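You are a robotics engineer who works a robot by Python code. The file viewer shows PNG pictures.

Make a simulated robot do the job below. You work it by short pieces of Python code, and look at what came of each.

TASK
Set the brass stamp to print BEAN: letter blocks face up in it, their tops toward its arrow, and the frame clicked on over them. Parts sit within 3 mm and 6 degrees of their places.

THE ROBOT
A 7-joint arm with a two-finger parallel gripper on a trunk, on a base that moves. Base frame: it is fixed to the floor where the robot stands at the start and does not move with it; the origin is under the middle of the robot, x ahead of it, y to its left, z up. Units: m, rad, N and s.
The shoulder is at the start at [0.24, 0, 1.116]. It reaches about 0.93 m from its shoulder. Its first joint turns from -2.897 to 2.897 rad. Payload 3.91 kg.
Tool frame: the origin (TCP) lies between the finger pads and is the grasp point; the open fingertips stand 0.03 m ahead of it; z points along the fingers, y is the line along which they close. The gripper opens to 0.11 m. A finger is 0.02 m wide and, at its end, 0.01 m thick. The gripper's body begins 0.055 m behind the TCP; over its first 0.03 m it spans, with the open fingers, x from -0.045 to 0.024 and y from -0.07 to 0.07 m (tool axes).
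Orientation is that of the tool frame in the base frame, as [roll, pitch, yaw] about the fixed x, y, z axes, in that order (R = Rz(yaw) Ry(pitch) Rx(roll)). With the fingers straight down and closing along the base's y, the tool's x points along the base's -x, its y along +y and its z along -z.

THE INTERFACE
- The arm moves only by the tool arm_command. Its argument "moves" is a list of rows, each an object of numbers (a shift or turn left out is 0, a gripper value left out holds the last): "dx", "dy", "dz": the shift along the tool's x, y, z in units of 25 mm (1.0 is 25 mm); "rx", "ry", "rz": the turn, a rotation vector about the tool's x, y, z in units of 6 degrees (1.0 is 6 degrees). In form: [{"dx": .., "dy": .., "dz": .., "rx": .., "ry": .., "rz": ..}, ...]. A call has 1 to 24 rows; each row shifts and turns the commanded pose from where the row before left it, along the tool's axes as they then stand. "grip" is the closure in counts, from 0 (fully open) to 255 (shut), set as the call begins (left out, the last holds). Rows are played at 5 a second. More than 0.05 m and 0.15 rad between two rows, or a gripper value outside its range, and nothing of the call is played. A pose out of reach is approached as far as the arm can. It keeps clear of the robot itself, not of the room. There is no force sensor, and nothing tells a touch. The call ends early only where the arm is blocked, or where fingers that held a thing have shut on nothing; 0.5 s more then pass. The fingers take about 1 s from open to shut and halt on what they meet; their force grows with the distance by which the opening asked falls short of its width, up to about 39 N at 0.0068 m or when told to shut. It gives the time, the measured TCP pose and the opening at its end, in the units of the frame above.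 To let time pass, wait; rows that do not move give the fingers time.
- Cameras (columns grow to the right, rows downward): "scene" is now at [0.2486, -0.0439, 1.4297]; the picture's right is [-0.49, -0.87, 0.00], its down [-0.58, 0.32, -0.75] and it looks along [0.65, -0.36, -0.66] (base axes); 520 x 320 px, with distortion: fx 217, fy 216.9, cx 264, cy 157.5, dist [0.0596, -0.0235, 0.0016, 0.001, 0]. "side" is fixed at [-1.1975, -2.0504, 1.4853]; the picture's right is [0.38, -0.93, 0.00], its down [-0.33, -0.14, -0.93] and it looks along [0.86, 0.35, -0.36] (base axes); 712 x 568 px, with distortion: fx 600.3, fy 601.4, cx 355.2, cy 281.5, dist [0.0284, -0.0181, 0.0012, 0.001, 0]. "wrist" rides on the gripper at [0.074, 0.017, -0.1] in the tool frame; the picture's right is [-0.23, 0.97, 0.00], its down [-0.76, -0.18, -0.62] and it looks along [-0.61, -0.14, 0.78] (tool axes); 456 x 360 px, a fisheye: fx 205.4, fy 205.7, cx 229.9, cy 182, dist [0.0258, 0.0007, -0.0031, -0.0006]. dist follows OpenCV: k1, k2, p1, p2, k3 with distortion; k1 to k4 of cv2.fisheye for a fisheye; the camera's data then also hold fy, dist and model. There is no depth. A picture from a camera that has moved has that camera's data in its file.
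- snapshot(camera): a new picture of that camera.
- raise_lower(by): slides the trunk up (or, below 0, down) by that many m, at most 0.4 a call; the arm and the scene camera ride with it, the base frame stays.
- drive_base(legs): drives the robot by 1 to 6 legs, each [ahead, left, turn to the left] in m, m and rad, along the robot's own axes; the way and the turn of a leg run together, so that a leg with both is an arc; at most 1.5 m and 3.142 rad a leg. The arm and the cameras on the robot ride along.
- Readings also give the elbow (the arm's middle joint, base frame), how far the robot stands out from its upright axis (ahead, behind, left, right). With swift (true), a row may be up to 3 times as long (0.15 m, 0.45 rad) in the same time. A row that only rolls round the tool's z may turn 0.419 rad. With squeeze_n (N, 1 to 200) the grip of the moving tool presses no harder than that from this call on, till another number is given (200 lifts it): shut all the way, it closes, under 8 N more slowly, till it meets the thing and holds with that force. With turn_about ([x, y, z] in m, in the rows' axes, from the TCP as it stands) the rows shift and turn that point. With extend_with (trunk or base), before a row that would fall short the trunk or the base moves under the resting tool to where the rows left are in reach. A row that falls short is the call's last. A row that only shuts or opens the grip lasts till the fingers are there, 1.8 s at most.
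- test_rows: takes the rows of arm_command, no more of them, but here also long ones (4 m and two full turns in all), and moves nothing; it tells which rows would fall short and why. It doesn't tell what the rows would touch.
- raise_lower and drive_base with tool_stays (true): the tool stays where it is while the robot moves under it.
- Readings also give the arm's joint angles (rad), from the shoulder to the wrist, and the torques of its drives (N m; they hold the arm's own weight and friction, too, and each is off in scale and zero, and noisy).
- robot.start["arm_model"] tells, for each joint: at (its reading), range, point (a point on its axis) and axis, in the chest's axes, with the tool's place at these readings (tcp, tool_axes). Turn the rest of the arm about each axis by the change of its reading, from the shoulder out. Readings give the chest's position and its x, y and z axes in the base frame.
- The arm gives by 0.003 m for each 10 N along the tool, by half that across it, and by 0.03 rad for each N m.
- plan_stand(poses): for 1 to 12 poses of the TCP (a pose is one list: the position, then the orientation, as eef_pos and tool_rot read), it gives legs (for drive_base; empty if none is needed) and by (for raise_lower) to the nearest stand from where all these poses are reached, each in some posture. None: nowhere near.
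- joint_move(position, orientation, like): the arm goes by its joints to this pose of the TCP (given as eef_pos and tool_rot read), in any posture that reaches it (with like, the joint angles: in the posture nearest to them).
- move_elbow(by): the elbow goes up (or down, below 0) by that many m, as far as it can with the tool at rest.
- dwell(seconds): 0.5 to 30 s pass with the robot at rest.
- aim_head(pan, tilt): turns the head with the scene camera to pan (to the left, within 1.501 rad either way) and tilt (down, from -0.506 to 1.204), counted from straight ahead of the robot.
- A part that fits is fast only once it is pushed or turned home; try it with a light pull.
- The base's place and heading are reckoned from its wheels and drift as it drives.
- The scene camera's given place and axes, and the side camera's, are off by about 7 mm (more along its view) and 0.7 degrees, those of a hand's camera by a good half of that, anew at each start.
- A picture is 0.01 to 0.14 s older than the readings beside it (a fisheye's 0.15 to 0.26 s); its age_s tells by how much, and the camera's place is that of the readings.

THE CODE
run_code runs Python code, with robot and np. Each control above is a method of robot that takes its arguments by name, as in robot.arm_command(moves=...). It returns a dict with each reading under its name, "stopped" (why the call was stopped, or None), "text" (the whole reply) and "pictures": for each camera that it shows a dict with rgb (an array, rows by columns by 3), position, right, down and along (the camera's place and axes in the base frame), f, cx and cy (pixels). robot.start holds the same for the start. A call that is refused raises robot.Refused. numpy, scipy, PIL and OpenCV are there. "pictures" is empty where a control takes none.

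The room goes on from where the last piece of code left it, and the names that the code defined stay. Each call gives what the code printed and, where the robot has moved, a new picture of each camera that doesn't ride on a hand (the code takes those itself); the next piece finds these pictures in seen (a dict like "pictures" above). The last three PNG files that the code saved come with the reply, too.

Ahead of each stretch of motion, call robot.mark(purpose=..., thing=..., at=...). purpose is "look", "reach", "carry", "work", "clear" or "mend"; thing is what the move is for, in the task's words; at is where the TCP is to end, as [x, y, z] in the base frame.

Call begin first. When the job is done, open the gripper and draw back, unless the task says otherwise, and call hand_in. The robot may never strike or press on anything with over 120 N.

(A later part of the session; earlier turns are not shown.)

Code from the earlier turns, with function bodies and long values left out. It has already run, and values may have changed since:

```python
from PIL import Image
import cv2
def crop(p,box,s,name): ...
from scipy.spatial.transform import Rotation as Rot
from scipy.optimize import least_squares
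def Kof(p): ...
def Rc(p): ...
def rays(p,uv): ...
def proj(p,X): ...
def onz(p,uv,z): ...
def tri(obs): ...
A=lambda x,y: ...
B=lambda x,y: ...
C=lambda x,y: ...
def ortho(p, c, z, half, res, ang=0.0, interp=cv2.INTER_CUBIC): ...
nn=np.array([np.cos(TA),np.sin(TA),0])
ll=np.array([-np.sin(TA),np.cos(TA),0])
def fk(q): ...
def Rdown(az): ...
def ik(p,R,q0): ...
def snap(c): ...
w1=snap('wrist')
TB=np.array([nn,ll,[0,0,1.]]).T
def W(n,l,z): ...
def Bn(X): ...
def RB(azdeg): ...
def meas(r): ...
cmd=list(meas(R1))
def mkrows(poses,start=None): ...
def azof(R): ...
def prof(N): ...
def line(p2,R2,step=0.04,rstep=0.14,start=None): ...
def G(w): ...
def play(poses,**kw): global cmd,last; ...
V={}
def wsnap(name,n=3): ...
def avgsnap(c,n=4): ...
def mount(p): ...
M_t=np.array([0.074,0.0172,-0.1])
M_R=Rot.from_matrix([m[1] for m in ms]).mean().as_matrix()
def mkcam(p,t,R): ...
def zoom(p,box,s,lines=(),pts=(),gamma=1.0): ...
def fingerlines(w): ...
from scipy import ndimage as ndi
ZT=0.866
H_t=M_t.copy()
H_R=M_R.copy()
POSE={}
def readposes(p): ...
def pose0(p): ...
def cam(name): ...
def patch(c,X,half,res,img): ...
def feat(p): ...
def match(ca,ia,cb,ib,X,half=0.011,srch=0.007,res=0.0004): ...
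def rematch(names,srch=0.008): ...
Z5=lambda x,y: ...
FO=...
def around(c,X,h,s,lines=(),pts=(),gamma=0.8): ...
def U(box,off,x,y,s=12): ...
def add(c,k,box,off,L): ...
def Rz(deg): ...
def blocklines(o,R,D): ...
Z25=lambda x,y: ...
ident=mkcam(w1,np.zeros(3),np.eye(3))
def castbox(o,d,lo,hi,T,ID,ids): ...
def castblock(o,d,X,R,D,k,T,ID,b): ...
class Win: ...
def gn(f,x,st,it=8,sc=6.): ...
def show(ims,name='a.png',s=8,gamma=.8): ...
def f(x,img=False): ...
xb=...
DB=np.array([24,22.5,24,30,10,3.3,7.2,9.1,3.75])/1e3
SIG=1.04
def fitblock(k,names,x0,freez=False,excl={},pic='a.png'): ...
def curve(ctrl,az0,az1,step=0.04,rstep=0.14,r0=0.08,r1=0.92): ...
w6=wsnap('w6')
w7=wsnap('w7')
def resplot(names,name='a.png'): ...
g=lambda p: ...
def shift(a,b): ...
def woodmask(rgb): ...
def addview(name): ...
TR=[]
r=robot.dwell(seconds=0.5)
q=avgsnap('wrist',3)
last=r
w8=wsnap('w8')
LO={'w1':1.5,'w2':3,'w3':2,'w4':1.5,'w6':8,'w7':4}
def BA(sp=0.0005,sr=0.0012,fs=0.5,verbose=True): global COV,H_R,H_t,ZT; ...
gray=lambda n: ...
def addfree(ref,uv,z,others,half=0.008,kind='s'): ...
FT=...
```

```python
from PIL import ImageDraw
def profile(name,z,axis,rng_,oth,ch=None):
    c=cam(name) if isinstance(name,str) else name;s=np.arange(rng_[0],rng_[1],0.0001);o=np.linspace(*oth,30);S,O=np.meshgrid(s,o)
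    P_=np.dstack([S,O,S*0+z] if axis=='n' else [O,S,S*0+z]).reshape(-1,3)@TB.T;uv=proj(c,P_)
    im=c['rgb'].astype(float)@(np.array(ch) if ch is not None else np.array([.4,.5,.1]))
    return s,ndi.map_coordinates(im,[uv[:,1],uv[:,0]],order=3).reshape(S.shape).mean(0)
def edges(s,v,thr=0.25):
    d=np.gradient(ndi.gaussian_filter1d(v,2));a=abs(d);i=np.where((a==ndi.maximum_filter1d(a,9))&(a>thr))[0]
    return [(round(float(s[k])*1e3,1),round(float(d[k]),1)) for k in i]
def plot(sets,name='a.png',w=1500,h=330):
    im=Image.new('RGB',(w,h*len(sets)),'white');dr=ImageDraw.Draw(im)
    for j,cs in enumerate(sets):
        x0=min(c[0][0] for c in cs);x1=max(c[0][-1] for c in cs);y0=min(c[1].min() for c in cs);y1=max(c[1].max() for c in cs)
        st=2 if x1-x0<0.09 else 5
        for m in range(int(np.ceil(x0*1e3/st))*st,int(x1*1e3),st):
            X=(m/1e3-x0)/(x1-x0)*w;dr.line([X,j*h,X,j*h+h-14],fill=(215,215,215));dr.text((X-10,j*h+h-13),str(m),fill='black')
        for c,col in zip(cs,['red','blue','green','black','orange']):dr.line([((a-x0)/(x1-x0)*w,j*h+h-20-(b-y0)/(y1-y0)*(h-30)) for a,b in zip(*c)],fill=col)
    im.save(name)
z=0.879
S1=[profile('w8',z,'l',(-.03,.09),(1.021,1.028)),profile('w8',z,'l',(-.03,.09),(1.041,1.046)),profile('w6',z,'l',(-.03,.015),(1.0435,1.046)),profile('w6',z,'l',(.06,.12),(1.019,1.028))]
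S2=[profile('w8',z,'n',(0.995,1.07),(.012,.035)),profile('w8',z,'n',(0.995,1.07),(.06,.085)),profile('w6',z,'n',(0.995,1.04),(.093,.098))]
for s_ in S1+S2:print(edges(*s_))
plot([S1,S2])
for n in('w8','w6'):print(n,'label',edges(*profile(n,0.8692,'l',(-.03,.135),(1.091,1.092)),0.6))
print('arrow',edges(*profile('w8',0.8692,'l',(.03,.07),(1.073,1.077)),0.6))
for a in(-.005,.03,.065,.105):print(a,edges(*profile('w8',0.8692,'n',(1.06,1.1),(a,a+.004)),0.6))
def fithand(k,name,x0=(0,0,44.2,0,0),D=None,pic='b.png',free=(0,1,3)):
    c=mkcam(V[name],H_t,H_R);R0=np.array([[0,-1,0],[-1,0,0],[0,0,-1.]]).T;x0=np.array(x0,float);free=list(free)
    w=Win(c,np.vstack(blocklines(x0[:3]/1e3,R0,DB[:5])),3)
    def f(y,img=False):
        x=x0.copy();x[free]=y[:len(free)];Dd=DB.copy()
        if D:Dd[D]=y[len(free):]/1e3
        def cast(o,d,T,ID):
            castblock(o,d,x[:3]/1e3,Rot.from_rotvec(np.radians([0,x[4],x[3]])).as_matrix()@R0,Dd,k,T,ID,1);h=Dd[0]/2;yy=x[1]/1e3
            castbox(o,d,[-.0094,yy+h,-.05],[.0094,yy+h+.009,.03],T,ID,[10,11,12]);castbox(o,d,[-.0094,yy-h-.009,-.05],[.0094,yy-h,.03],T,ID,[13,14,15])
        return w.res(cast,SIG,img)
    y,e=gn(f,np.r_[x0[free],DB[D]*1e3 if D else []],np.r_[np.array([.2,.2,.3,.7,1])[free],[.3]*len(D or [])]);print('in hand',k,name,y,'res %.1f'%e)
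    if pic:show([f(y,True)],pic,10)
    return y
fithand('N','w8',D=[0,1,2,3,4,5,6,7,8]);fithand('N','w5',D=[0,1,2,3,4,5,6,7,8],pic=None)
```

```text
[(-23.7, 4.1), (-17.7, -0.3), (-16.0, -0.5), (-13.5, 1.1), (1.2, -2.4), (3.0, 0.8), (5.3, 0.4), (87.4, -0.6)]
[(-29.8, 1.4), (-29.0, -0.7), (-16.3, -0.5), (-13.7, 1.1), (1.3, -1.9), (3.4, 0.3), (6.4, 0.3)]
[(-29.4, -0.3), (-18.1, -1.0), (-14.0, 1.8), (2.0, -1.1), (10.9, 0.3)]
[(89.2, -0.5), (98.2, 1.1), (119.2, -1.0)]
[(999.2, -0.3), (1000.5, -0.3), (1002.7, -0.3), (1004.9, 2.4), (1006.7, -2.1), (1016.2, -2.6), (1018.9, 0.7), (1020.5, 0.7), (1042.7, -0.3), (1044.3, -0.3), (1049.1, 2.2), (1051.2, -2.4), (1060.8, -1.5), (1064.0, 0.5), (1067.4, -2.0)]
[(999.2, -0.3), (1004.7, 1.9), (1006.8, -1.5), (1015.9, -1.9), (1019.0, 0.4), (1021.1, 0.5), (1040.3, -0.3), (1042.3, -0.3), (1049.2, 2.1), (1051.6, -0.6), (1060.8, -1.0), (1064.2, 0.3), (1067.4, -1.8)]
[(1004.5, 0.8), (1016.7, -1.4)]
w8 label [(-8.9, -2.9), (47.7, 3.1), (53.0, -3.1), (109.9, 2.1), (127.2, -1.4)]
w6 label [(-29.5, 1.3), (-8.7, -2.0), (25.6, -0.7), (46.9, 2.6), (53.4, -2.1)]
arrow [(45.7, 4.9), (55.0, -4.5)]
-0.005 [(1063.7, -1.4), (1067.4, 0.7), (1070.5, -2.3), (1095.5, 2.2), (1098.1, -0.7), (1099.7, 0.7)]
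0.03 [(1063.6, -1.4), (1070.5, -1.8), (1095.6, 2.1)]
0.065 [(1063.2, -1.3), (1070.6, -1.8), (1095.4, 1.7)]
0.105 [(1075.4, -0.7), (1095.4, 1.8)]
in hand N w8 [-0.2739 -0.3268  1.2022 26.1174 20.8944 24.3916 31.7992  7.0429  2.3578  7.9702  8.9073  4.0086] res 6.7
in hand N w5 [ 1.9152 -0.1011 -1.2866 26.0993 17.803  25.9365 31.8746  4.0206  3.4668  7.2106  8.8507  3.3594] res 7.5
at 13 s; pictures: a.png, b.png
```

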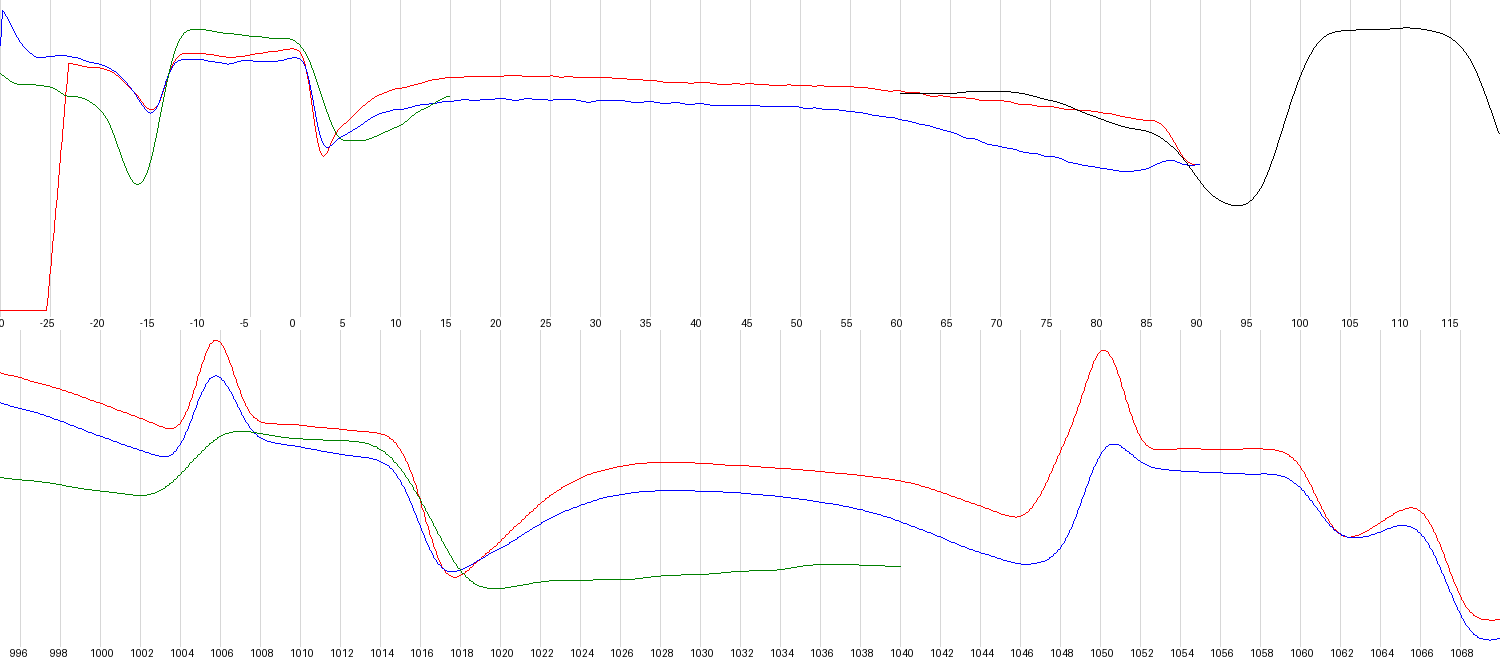

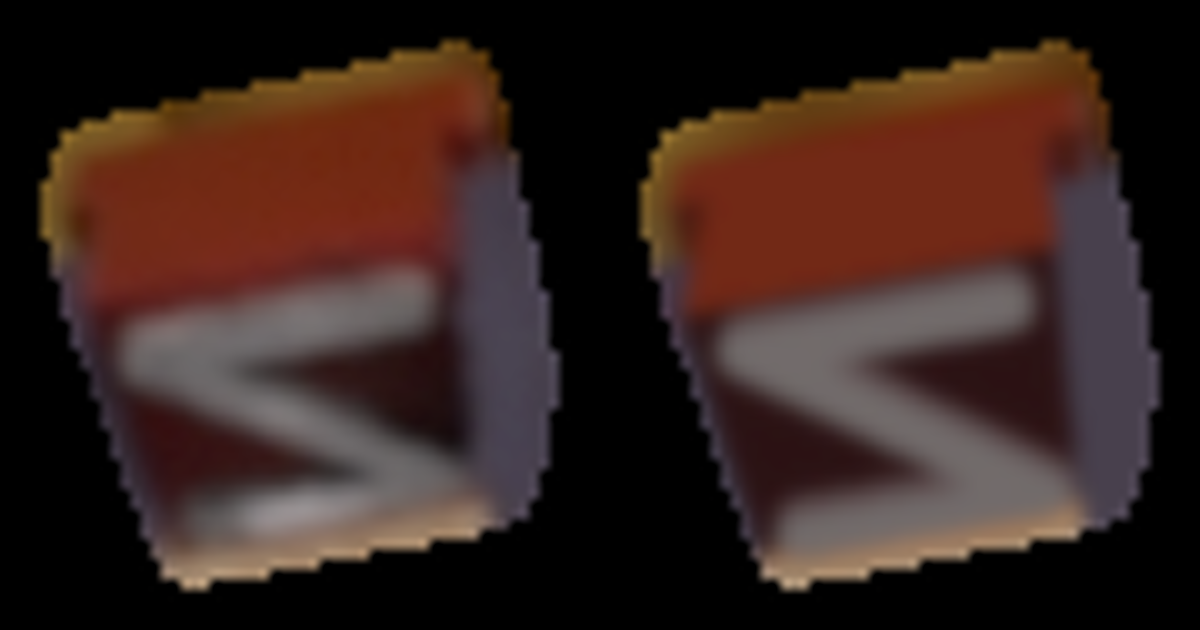

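```python
x0=xb.copy();wins=[(i,k,Win(cam(n),np.vstack(blocklines(W(x0[11+3*i],x0[12+3*i],866)/1e3,Rz(x0[13+3*i]),DB[:5])),3)) for i,k in enumerate('NRB') for n in('w2','w3','w4') if (k,n)!=('B','w4')]
def f(x,img=False):
    o=[w.res(lambda o,d,T,ID:castblock(o,d,W(x[11+3*i],x[12+3*i],x[9])/1e3,Rz(x[13+3*i]),x[:9]/1e3,k,T,ID,1),x[10],img) for i,k,w in wins]
    return o if img else np.concatenate(o)
x0[0]=25;x0[3]=31;x0[9]=866
xb,e=gn(f,x0,[.3,.3,.4,.3,.5,.3,.2,.2,.2,.4,.08]+[.2,.2,.8]*3);print(xb,e)
zt=(xb[9]+xb[2])/1e3
S1=[profile(n,zt,'l',(-.305,-.26),(0.8045,0.8065),ch) for n in('w4','w3') for ch in([1,0,-1],None)]
for s_ in S1:print(edges(*s_,0.5))
ch=mkcam(w8,W(0,0,0.0442)+RB(270)@H_t,RB(270)@H_R);ch6=mkcam(w6,W(0,0,0.0442)+RB(270)@H_t,RB(270)@H_R)
for c in(ch,ch6):
    print('bottom',edges(*profile(c,0,'l',(-.02,0),(-.01,.01),[1,-1,0]),0.5),'top',edges(*profile(c,0.024,'l',(-.02,0.02),(-.0118,-.011),[1,0,0]),0.5))
    print('foot',edges(*profile(c,0.004,'n',(-.022,.022),(-.0122,-.0108),[1,-1,0]),0.5))
Image.fromarray(np.hstack([around(cam('w4'),W(.795,-.282,.878),32,12,blocklines(W(xb[14],xb[15],xb[9])/1e3,Rz(xb[16]),xb[:5]/1e3)),around(ch,W(0,0,.012),32,12,blocklines(W(0,0,0),Rz(0),xb[:5]/1e3))])).save('a.png')
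```

```text
[  24.2388   22.7088   23.5342   30.0082    8.6186    3.1662    7.2853    9.1555    3.5568  866.6372    1.0825  879.0555 -254.8416    8.45
  795.4293 -281.7511   -0.7247  779.0556 -220.5625   27.2461] 5.011101291883284
[(-299.8, 2.0), (-294.2, 1.2), (-290.0, -1.5), (-276.4, 0.9), (-275.1, 0.7), (-269.9, -3.0)]
[(-304.5, -0.8), (-303.2, -0.9), (-300.1, -0.6), (-293.1, 3.4), (-290.4, -1.9), (-281.5, 0.7), (-277.9, 0.6), (-274.8, 0.7), (-270.4, -1.2)]
[(-297.8, 1.4), (-294.2, 1.4), (-290.1, -1.7), (-275.6, 1.4), (-269.9, -2.6)]
[(-304.5, -0.7), (-302.7, -0.8), (-293.3, 2.2), (-289.3, 1.1), (-279.5, 0.5), (-276.9, -0.9), (-271.0, -0.8)]
bottom [(-11.4, 1.1)] top [(-10.8, -0.8), (-9.4, -0.9), (-6.8, -1.0), (6.2, 0.5), (11.0, 0.7), (14.2, -0.8)]
foot [(-16.4, 1.6), (15.4, -1.0)]
bottom [(-11.4, 1.3)] top [(-11.3, -1.3), (-10.0, -1.1), (-6.3, -0.9), (-4.3, -0.5), (5.4, 0.7), (6.6, 0.7)]
foot [(-15.8, 1.2), (16.0, -1.1)]
box 305 84 12
box 194 121 12
at 13 s; pictures: a.png
```

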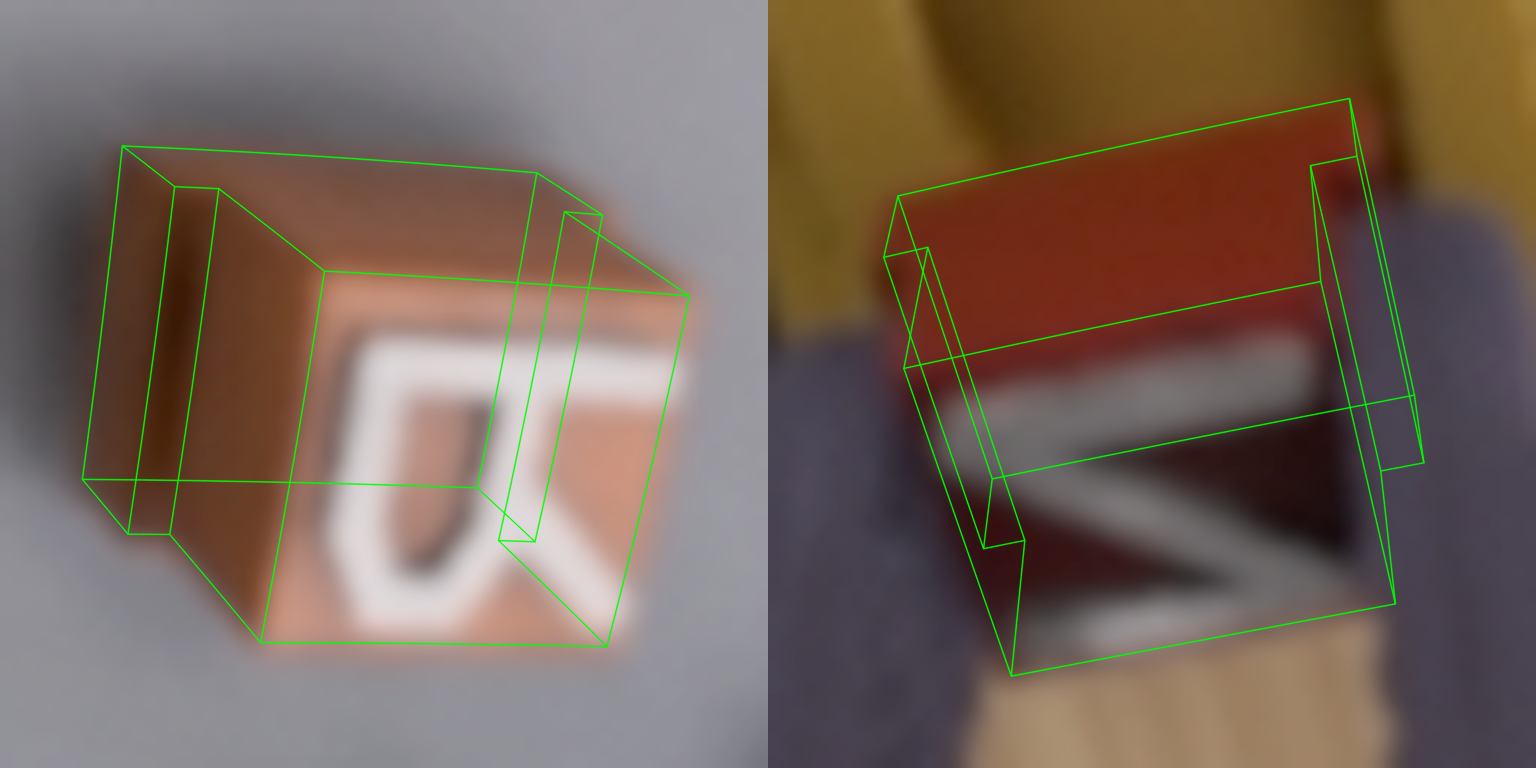

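```python
DB=np.array([25,23,23.8,31,8.5,3.2,7.3,9.15,3.6])/1e3;SIG=1.07
for t in FT[4:]:TR.remove(t) if False else None
SC=np.array([1.0329,0.0503])
def track(name,srch=0.003,stampf=True):
    addview(name);rematch([name],srch)
    if stampf:
        for t in FT:
            X=onz(cam(t['ref']),[t['obs'][t['ref']]],0.8692)[0];u=proj(cam(name),X)[0]
            if not(14<u[0]<442 and 14<u[1]<220):continue
            u,s=match(cam(t['ref']),gray(t['ref']),cam(name),gray(name),X,half=t['half'],srch=0.004,res=0.0003)
            if s>0.96:t['obs'][name]=u
    BA(verbose=False);t,R=POSE[name];print(name,sum(name in k['obs'] and len(k['obs'])>1 for k in TR),'pose',Bn(t),'az %.2f'%azof(R),'tilt',np.degrees(Bn(R[:,2])[:2]),'vs read',Bn(t-pose0(V[name])[0])*1e3,'vs cmd',Bn(t-cmd[0])*1e3)
cmd=list(POSE['w8'])
ps=line(W(1.0331,0.0861,0.9255),RB(270.05),step=0.012)
r=play(ps+ps[-1:]);w9=wsnap('w9');track('w9')
def slotcheck(n,z=0.879,lr=((.015,.035),(.045,.065))):
    for a in lr:print('n',a,edges(*profile(n,z,'n',(1.0,1.065),a),0.9))
    print('l',edges(*profile(n,z,'l',(-.02,.02),(1.021,1.028)),0.9),'arrow',edges(*profile(n,0.8692,'l',(.03,.07),(1.073,1.077)),0.9))
slotcheck('w9')
t,R=POSE['w9'];print('block bottom',Bn(t+R@[-.0001,.0002,.0442]));print([Bn(t['X']) for t in FT])
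slot=lambda z:[W(SC[0]+a*.0168,SC[1]+b*.0485,z) for a,b in[(-1,-1),(1,-1),(1,1),(-1,1),(-1,-1)]]
Image.fromarray(zoom(cam('w9'),(130,0,310,200),5,[slot(.879)],gamma=.8)).save('a.png')
```

```text
t 14.1 stopped None bench [1.0334 0.086  0.924 ] az 270.07 err mm [ 0.25 -0.06 -1.5 ] rot err deg [0.06 0.21 0.02] w 0.0248
 q [-0.812, 1.703, 1.682, 1.48, 1.428, 1.477, 0.913] tq [-0.42, 21.98, -8.03, -1.57, -0.14, -0.1, -0.04] chest [0.3566, -0.041, 1.117] elbow [0.7273 0.276  1.1593]
mount [ 2.651   3.1375 -0.7665 -1.0325 -6.4363 -0.9437 -1.1524 -0.0775  0.8356  0.0101] 
 sd [0.4312 0.2415 0.8146 0.8654 1.0873 1.2672 0.8579 0.146  0.2411 0.3966] ZT 0.8588475595162792 finger rms 0.18797396118723037
w9 39 pose [1.0338 0.0859 0.9249] az 270.07 tilt [-0.1978  0.0573] vs read [ 0.1228 -0.6192  0.4534] vs cmd [ 0.7113 -0.2459 -0.5532]
n (0.015, 0.035) [(1004.9, 2.7), (1006.6, -2.6), (1016.2, -2.9), (1047.1, 1.7), (1049.2, 2.3), (1051.0, -2.6), (1060.8, -1.6)]
n (0.045, 0.065) [(1004.7, 2.3), (1006.6, -2.2), (1015.9, -2.6), (1049.1, 3.1), (1051.2, -1.4), (1060.9, -1.4)]
l [(-13.0, 1.0), (1.6, -2.5)] arrow [(46.2, 4.9), (55.5, -4.5)]
block bottom [1.0335 0.086  0.8807]
[array([1.0823, 0.0088, 0.8685]), array([1.0826, 0.0211, 0.8695]), array([ 1.0935, -0.0088,  0.8691]), array([ 1.0716, -0.0083,  0.8688]), array([1.0814, 0.0505, 0.8699]), array([1.0827, 0.0877, 0.8694])]
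at 14 s; pictures: scene, side, a.png
```

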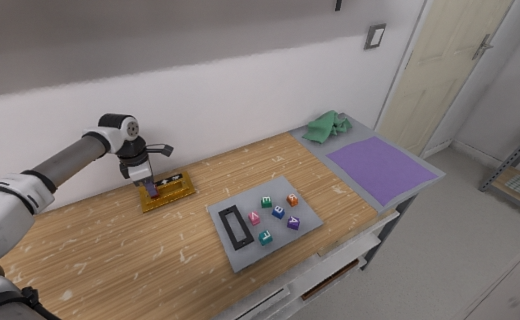

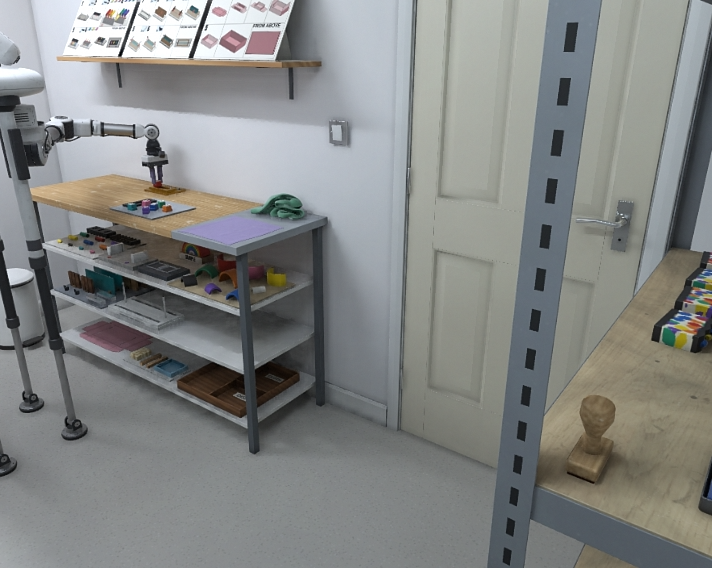

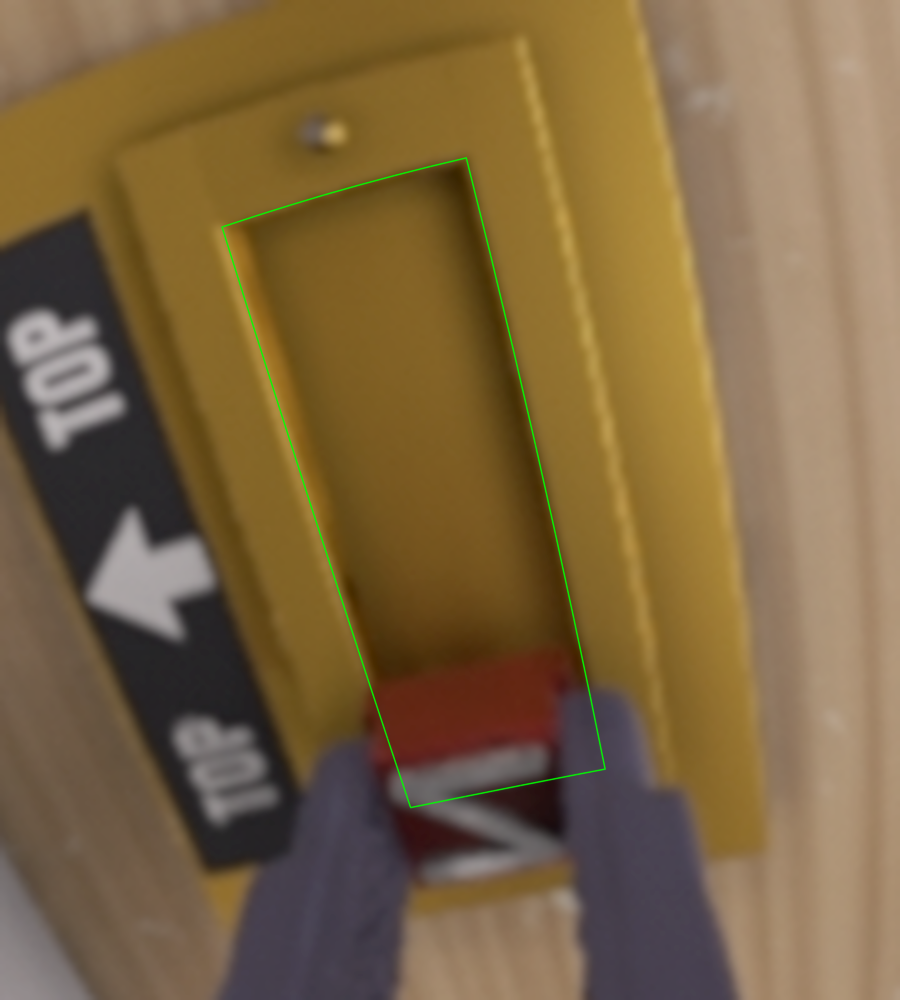

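```python
SC=np.array([1.0328,0.0508]);cmd=list(POSE['w9']);R=cmd[1]
ps=[(W(1.0330,0.0862,z),R) for z in(0.9243,0.9215,0.9175,0.9142,0.9127,0.9127)]
r=play(ps);w10=wsnap('w10');track('w10')
slotcheck('w10');t,R=POSE['w10'];print('block bottom',Bn(t+R@[-.0001,.0002,.0442]))
def inhandshift(a,b):
    f=lambda n:gray(n)[146:176,208:242];x=cv2.findTransformECC(f(a),f(b),np.eye(2,3,dtype=np.float32),cv2.MOTION_TRANSLATION,(3,100,1e-7));return x[0],x[1][:,2]
print(inhandshift('w9','w10'))
Image.fromarray(np.hstack([zoom(cam(n),(170,90,290,200),7,gamma=.7) for n in('w9','w10')])).save('a.png')
```

```text
t 15.4 stopped None bench [1.0322 0.0868 0.9128] az 270.07 err mm [-0.85  0.59  0.1 ] rot err deg [-0.    0.01  0.  ] w 0.0248
 q [-0.815, 1.689, 1.696, 1.487, 1.44, 1.461, 0.909] tq [0.14, 20.87, -7.53, -2.17, -0.04, -0.18, -0.05] chest [0.3567, -0.041, 1.117] elbow [0.7261 0.2786 1.1541]
mount [ 2.6407  3.1076 -0.7773 -1.1336 -6.3238 -1.134  -1.3059 -0.0769  0.8345  0.0097] 
 sd [0.4286 0.2354 0.8133 0.8382 1.0523 1.1971 0.851  0.146  0.2405 0.3966] ZT 0.8586941374948109 finger rms 0.18913807103024383
w10 37 pose [1.0323 0.0868 0.9138] az 270.08 tilt [-0.1889  0.0265] vs read [0.1688 0.0938 0.7001] vs cmd [-0.6658  0.5554  1.1332]
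n (0.015, 0.035) [(1004.8, 3.1), (1006.4, -3.0), (1016.2, -2.8), (1019.3, 0.9), (1046.7, 1.8), (1049.2, 2.4), (1050.9, -2.7), (1060.5, -1.7)]
n (0.045, 0.065) [(1004.7, 2.6), (1006.5, -2.5), (1015.9, -2.6), (1049.1, 2.7), (1051.0, -1.2), (1060.7, -1.4)]
l [(-19.6, 3.5), (-13.0, 1.2), (1.7, -2.8), (3.2, 0.9)] arrow [(46.2, 5.0), (55.4, -4.7)]
block bottom [1.032  0.0869 0.8696]
(0.99574126798867, array([-0.0165, -0.0132], dtype=float32))
at 15 s; pictures: scene, side, a.png
```

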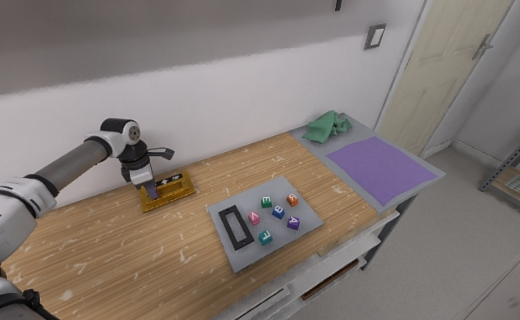

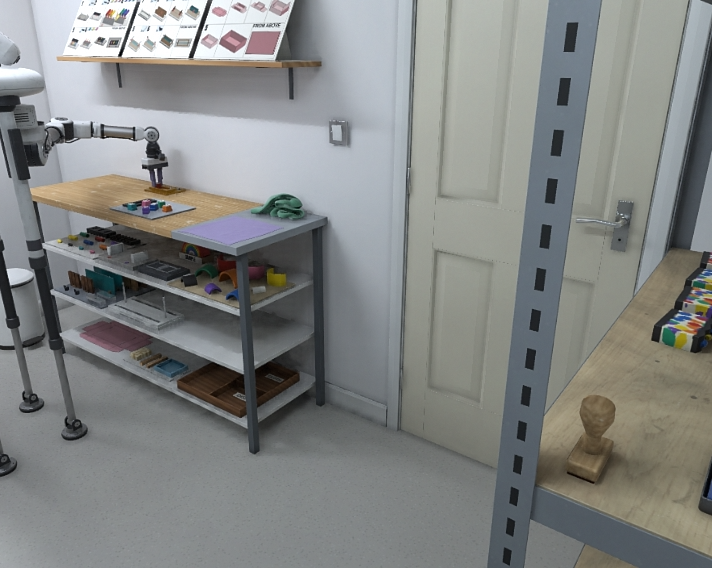

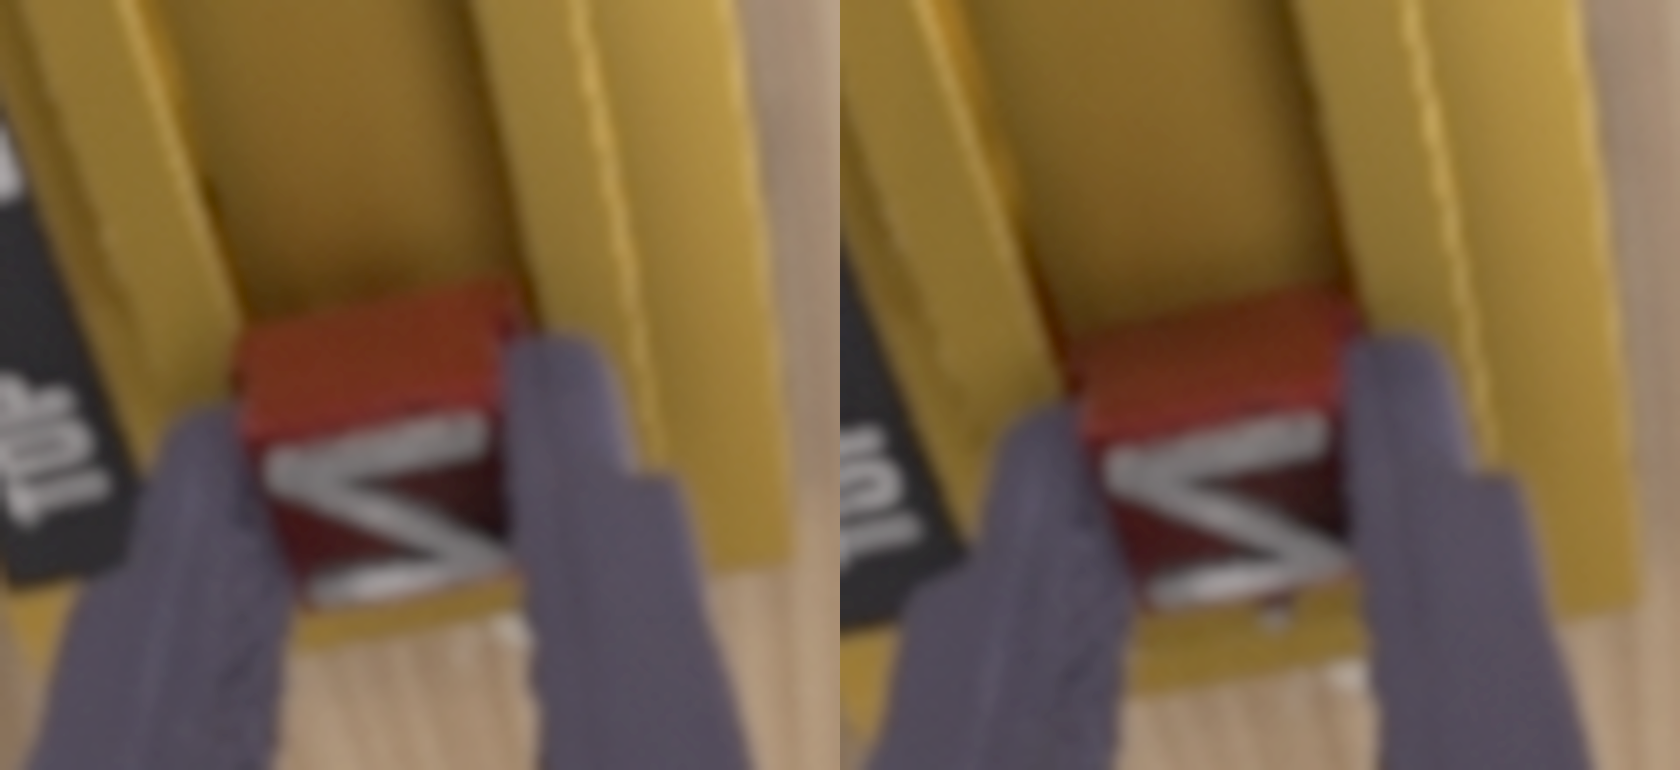

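```python
xA=fitblock('A',['w2','w3','w4'],[735,-235,218,866.3],pic='a.png')
xE=fitblock('E',['w1','w2'],[827,-210,67,866.3],pic='b.png')
xB=fitblock('B',['w2','w3'],[779,-220.6,27,866.3],pic=None)
xV=np.array([798,-152,0]);xF=np.array([733,-155,90]);xR=xb[14:17]
def rect(c,az,a0,a1,b): 
    u=np.array([np.cos(np.radians(az)),np.sin(np.radians(az))]);v=np.array([-u[1],u[0]]);return np.array([np.array(c[:2])+a*u+s*v for a in np.linspace(a0,a1,30) for s in np.linspace(-b,b,30)])
from scipy.spatial.distance import cdist
def clear(x,w,others):
    F=np.vstack([rect(x,x[2],w/2,w/2+10,10),rect(x,x[2],-w/2-10,-w/2,10)]);return [round(cdist(F,rect(o,o[2],-12.5,12.5,11.5)).min(),1) for o in others]
print(clear(xA,38,[xB,xF,xR]),clear(xE,40,[xB,xV,xR]),clear(xB,40,[xV,xF,xR]))
cmd=[W(1.0330,0.0862,0.9127)+W(-.0003,.0003,.0004),cmd[1]]
ps=curve([W(1.033,0.0865,1.0),W(0.86,-0.09,0.99),W(xA[0]/1e3,xA[1]/1e3,0.985),W(xA[0]/1e3,xA[1]/1e3,0.945)],270,xA[2]-90,r0=0.07,r1=0.97,rstep=0.147)
print(len(ps),robot.test_rows(moves=mkrows(ps))['text']);print(np.array([np.r_[Bn(p),azof(R)] for p,R in ps]))
```

```text
A ['w2', 'w3', 'w4'] [ 727.5688 -238.7484  223.0897] res 4.9
E ['w1', 'w2'] [ 826.7556 -207.6655   68.6947] res 3.9
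B ['w2', 'w3'] [ 778.9893 -220.6118   27.6393] res 5.0
[np.float64(10.9), np.float64(44.1), np.float64(50.8)] [np.float64(12.9), np.float64(21.8), np.float64(35.2)] [np.float64(34.3), np.float64(54.9), np.float64(35.7)]
18 every row is in reach
[[  1.0291   0.0828   0.9321 270.    ]
 [  1.0191   0.0724   0.9473 262.2415]
 [  1.0052   0.058    0.9584 253.8449]
 [  0.9876   0.0397   0.967  245.4482]
 [  0.967    0.0182   0.9736 237.0515]
 [  0.9441  -0.0057   0.9783 228.6549]
 [  0.9198  -0.0313   0.9814 220.2582]
 [  0.8946  -0.058    0.9832 211.8615]
 [  0.8693  -0.0849   0.9836 203.4649]
 [  0.8444  -0.1115   0.983  195.0682]
 [  0.8205  -0.1372   0.9814 186.6716]
 [  0.7983  -0.1612   0.9788 178.2749]
 [  0.7782  -0.183    0.9754 169.8782]
 [  0.7609  -0.202    0.9711 161.4816]
 [  0.7466  -0.2176   0.9659 153.0849]
 [  0.7361  -0.2293   0.9598 144.6883]
 [  0.7296  -0.2365   0.9526 136.2916]
 [  0.7276  -0.2387   0.945  133.0897]]
at 15 s; pictures: scene, side, a.png, b.png
```

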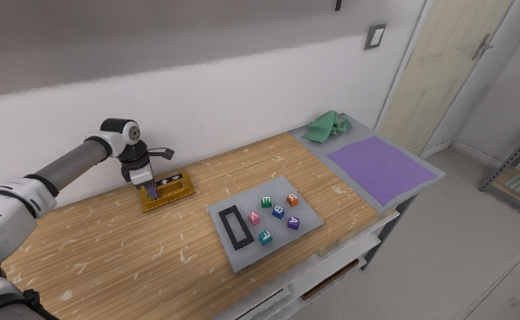

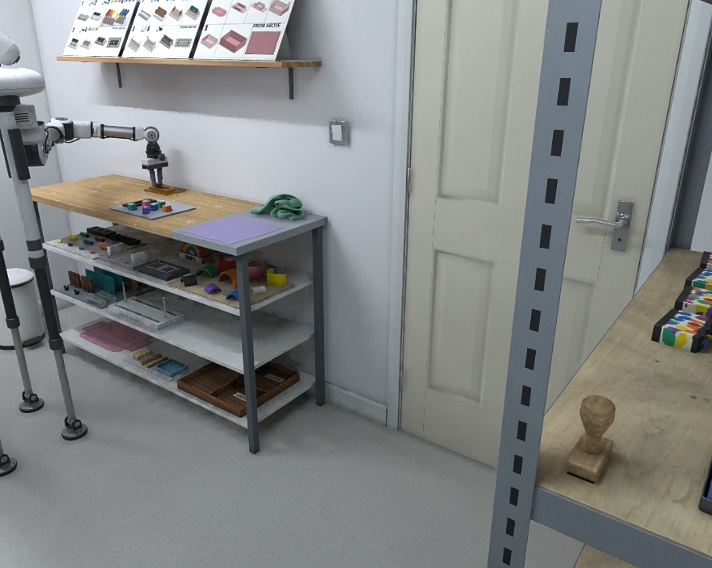

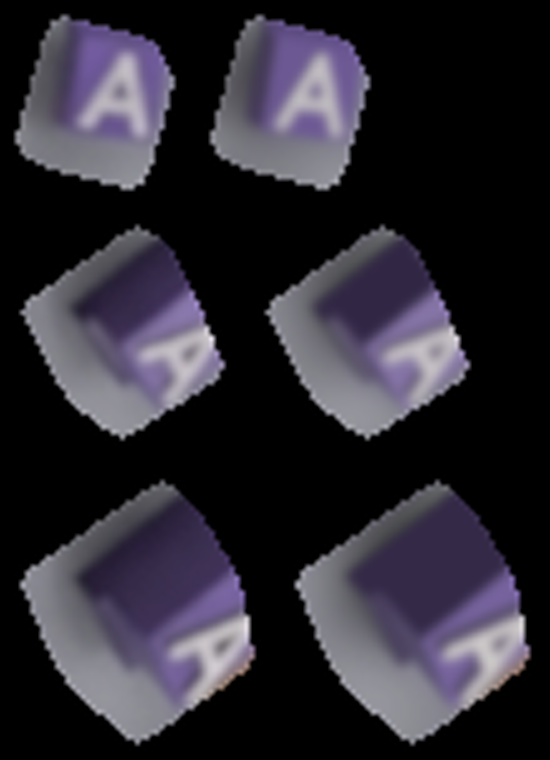

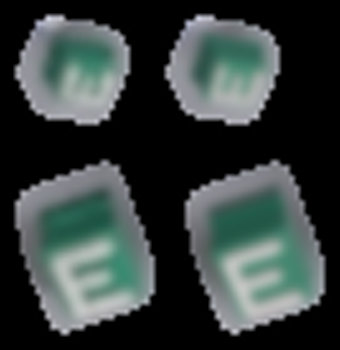

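```python
xA=fitblock('A',['w2','w3','w4'],[*xA,866.3],pic=None)
def release(thing,w=0.04):
    robot.mark(purpose='clear',thing=thing,at=list(cmd[0]+[0,0,0.02]))
    r=play([tuple(cmd)],grip=G(w));assert r['width']>w-0.004
def path(p1,az0,az1,up=0.016,down=(0.03,0.014,0.004,0,0),top=0.975,rstep=0.145,step=0.042):
    global cmd
    keep=list(cmd);a=cmd[0]+[0,0,up];first=[(cmd[0]+[0,0,up*.35],cmd[1]),(a,RB(az0))];cmd=[a,RB(az0)];b=p1+[0,0,down[0]]
    hz=lambda p,z:np.r_[p[:2],z]
    ps=curve([hz(a,top+.005),hz((a+b)/2,top),hz(b,top+.005),b],az0,az1,r0=0.03,r1=0.98,rstep=rstep,step=step);cmd=keep
    return first+ps+[(p1+[0,0,d],RB(az1)) for d in down[1:]]
pA=W(xA[0]/1e3,xA[1]/1e3,0.9102);ps=path(pA,270,xA[2]-90);print(len(ps));assert len(ps)<=24
release('letter block N')
robot.mark(purpose='reach',thing='letter block A',at=list(pA))
r=play(ps);w11=wsnap('w11');track('w11',0.005,False)
xA2=fitblock('A',['w11'],[*xA,ZT*1e3+7]);crop(w11,(0,0,456,360),2.5,'c.png')
```

```text
A ['w2', 'w3', 'w4'] [ 727.499  -238.712   222.7576] res 5.2
24
t 16.1 stopped None bench [1.0322 0.0868 0.9127] az 270.07 err mm [-0.55  0.29 -0.4 ] rot err deg [-0.    0.01  0.  ] w 0.0395
 q [-0.815, 1.689, 1.696, 1.487, 1.44, 1.461, 0.909] tq [-0.16, 21.6, -8.01, -2.01, -0.03, -0.1, -0.09] chest [0.3567, -0.041, 1.117] elbow [0.7273 0.2748 1.1533]
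t 21.2 stopped None bench [ 0.7254 -0.2392  0.9103] az 132.78 err mm [-2.12 -0.47  0.1 ] rot err deg [ 0.06 -0.15  0.02] w 0.0395
 q [-0.291, 1.66, 1.621, 2.204, 1.532, 1.48, 2.056] tq [0.03, 14.63, -7.11, -0.74, 0.04, -0.28, -0.1] chest [0.3566, -0.041, 1.1171] elbow [0.8114 0.1077 1.1462]
mount [ 2.7317  3.2467 -1.0746 -1.0826 -5.9229 -0.6131 -0.9152 -0.0647  0.913   0.0151] 
 sd [0.3009 0.2094 0.6453 0.7288 0.9445 1.1515 0.6962 0.1407 0.1911 0.3964] ZT 0.8590848428396676 finger rms 0.19402927143965737
w11 16 pose [ 0.7258 -0.2385  0.9093] az 132.72 tilt [0.1395 0.0991] vs read [ 0.4953  0.1984 -0.6752] vs cmd [-1.7251  0.2529 -0.885 ]
A ['w11'] [ 727.3305 -238.7517  221.6087] res 8.3
at 21 s; pictures: scene, side, a.png, c.png
```

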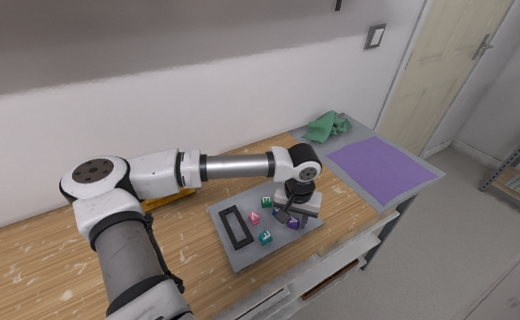

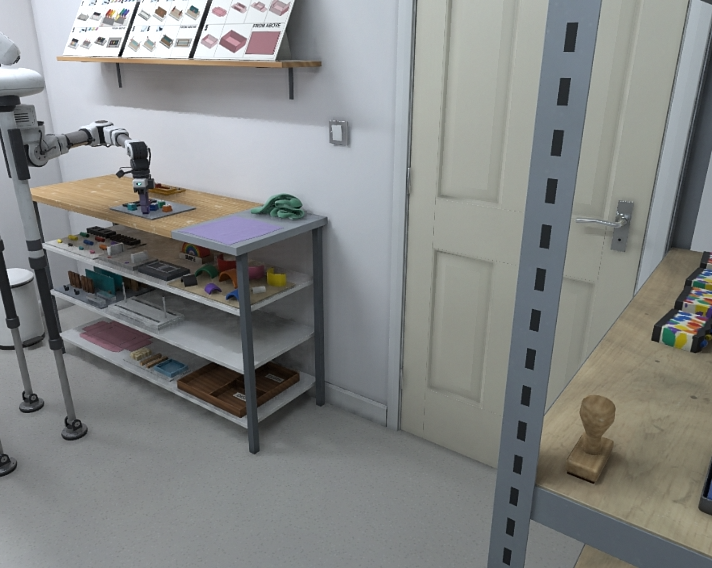

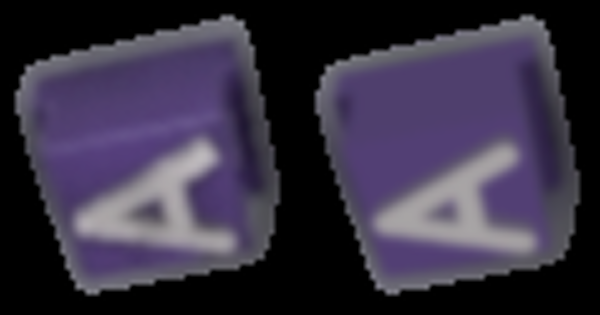

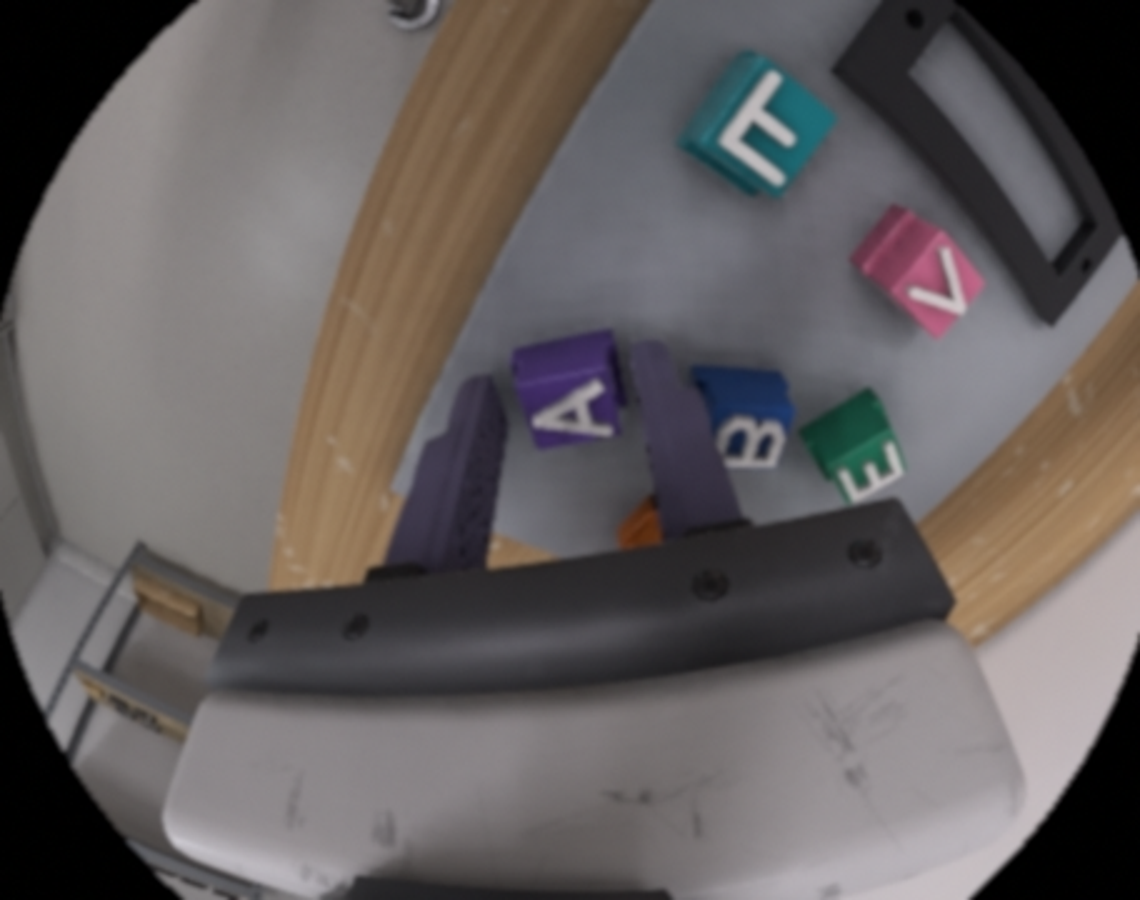

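```python
r=play([tuple(cmd)],grip=255,squeeze_n=25);assert 0.022<r['width']<0.027
w12=wsnap('w12');hA=POSE['w11'][0][2]-(ZT+0.007);print('hA',hA)
yA=fithand('A','w12',(-1,0,hA*1e3,0,0));yN=fithand('N','w5',(0,0,44.2,0,0),pic=None)
cmd[0]=cmd[0]+W(-.0005,0,-.0002)
robot.mark(purpose='carry',thing='letter block A',at=list(W(SC[0],SC[1]+.012,0.869+hA)))
ps=path(W(SC[0],SC[1]+.012+yA[0]/1e3-0.0035,0.883+hA),xA[2]-90,270.05,up=0.03,down=(0.018,0.005,0,0));print(len(ps));assert len(ps)<=24
r=play(ps);w13=wsnap('w13');rematch(['w12'],0.003);track('w13',0.005)
slotcheck('w13',lr=((.008,.022),(.022,.036)))
def held(name,h):
    c=mkcam(V[name],W(0,0,h)+RB(270)@H_t,RB(270)@H_R)
    print('bottom',edges(*profile(c,0,'l',(-.02,0),(-.01,.01),[1,0,-1]),0.5),'top',edges(*profile(c,0.0238,'l',(.005,0.02),(.004,.011),[1,0,-1]),0.5))
    print('foot',edges(*profile(c,0.004,'n',(-.022,.022),(-.0112,-.0098),[1,0,-1]),0.5))
held('w13',hA);print(inhandshift('w12','w13'));fithand('A','w13',(-1,0,hA*1e3,0,0))
Image.fromarray(zoom(cam('w13'),(130,20,310,220),5,[slot(.879)],gamma=.8)).save('a.png')
```

```text
t 22.4 stopped None bench [ 0.7253 -0.2392  0.9101] az 132.78 err mm [-2.21 -0.49 -0.1 ] rot err deg [ 0.06 -0.15  0.02] w 0.025
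 q [-0.291, 1.66, 1.621, 2.204, 1.532, 1.48, 2.056] tq [-0.3, 14.94, -7.23, -1.09, -0.05, -0.12, -0.06] chest [0.3567, -0.041, 1.1171] elbow [0.8114 0.1077 1.1462]
hA 0.04323015494063176
in hand A w12 [-1.4172  0.4255  0.2544] res 9.6
in hand N w5 [ 0.2777 -0.3138 -0.4441] res 8.6
23
t 27.2 stopped None bench [1.0329 0.0584 0.9258] az 269.95 err mm [ 0.05  0.51 -0.43] rot err deg [ 0.23  0.09 -0.1 ] w 0.025
 q [-0.768, 1.71, 1.686, 1.491, 1.424, 1.47, 0.86] tq [0.04, 20.96, -7.79, -1.82, -0.05, -0.29, -0.09] chest [0.3567, -0.041, 1.1171] elbow [0.7369 0.2646 1.16  ]
mount [ 2.7027  3.2865 -1.1395 -0.9747 -5.5557 -0.6811 -0.9704 -0.0639  0.9224  0.0138] 
 sd [0.2637 0.1944 0.6057 0.6512 0.8526 1.0874 0.6564 0.1396 0.1794 0.3964] ZT 0.8590295751059229 finger rms 0.2005292376595754
w13 42 pose [1.0329 0.0577 0.926 ] az 269.99 tilt [-0.0957  0.1235] vs read [ 0.5161 -0.1452  0.8054] vs cmd [ 0.1301 -0.1699 -0.2687]
n (0.008, 0.022) [(1004.4, 2.6), (1006.2, -2.6), (1015.7, -2.9), (1046.6, 1.1), (1048.7, 2.3), (1050.7, -1.9), (1060.5, -1.6)]
n (0.022, 0.036) [(1004.4, 2.4), (1006.2, -2.2), (1015.6, -2.5), (1048.7, 3.4), (1050.8, -1.2), (1060.4, -1.6)]
l [(-13.3, 1.7), (1.5, -1.4)] arrow [(46.1, 3.7), (55.3, -3.2)]
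bottom [(-10.2, -1.6)] top [(6.3, -0.6), (13.8, 2.0)]
foot [(-17.0, -2.4), (15.9, 2.1)]
(0.8798906293079772, array([-0.5493,  0.2902], dtype=float32))
in hand A w13 [-1.4828  0.1524 -1.89  ] res 8.2
at 27 s; pictures: scene, side, b.png, a.png
```

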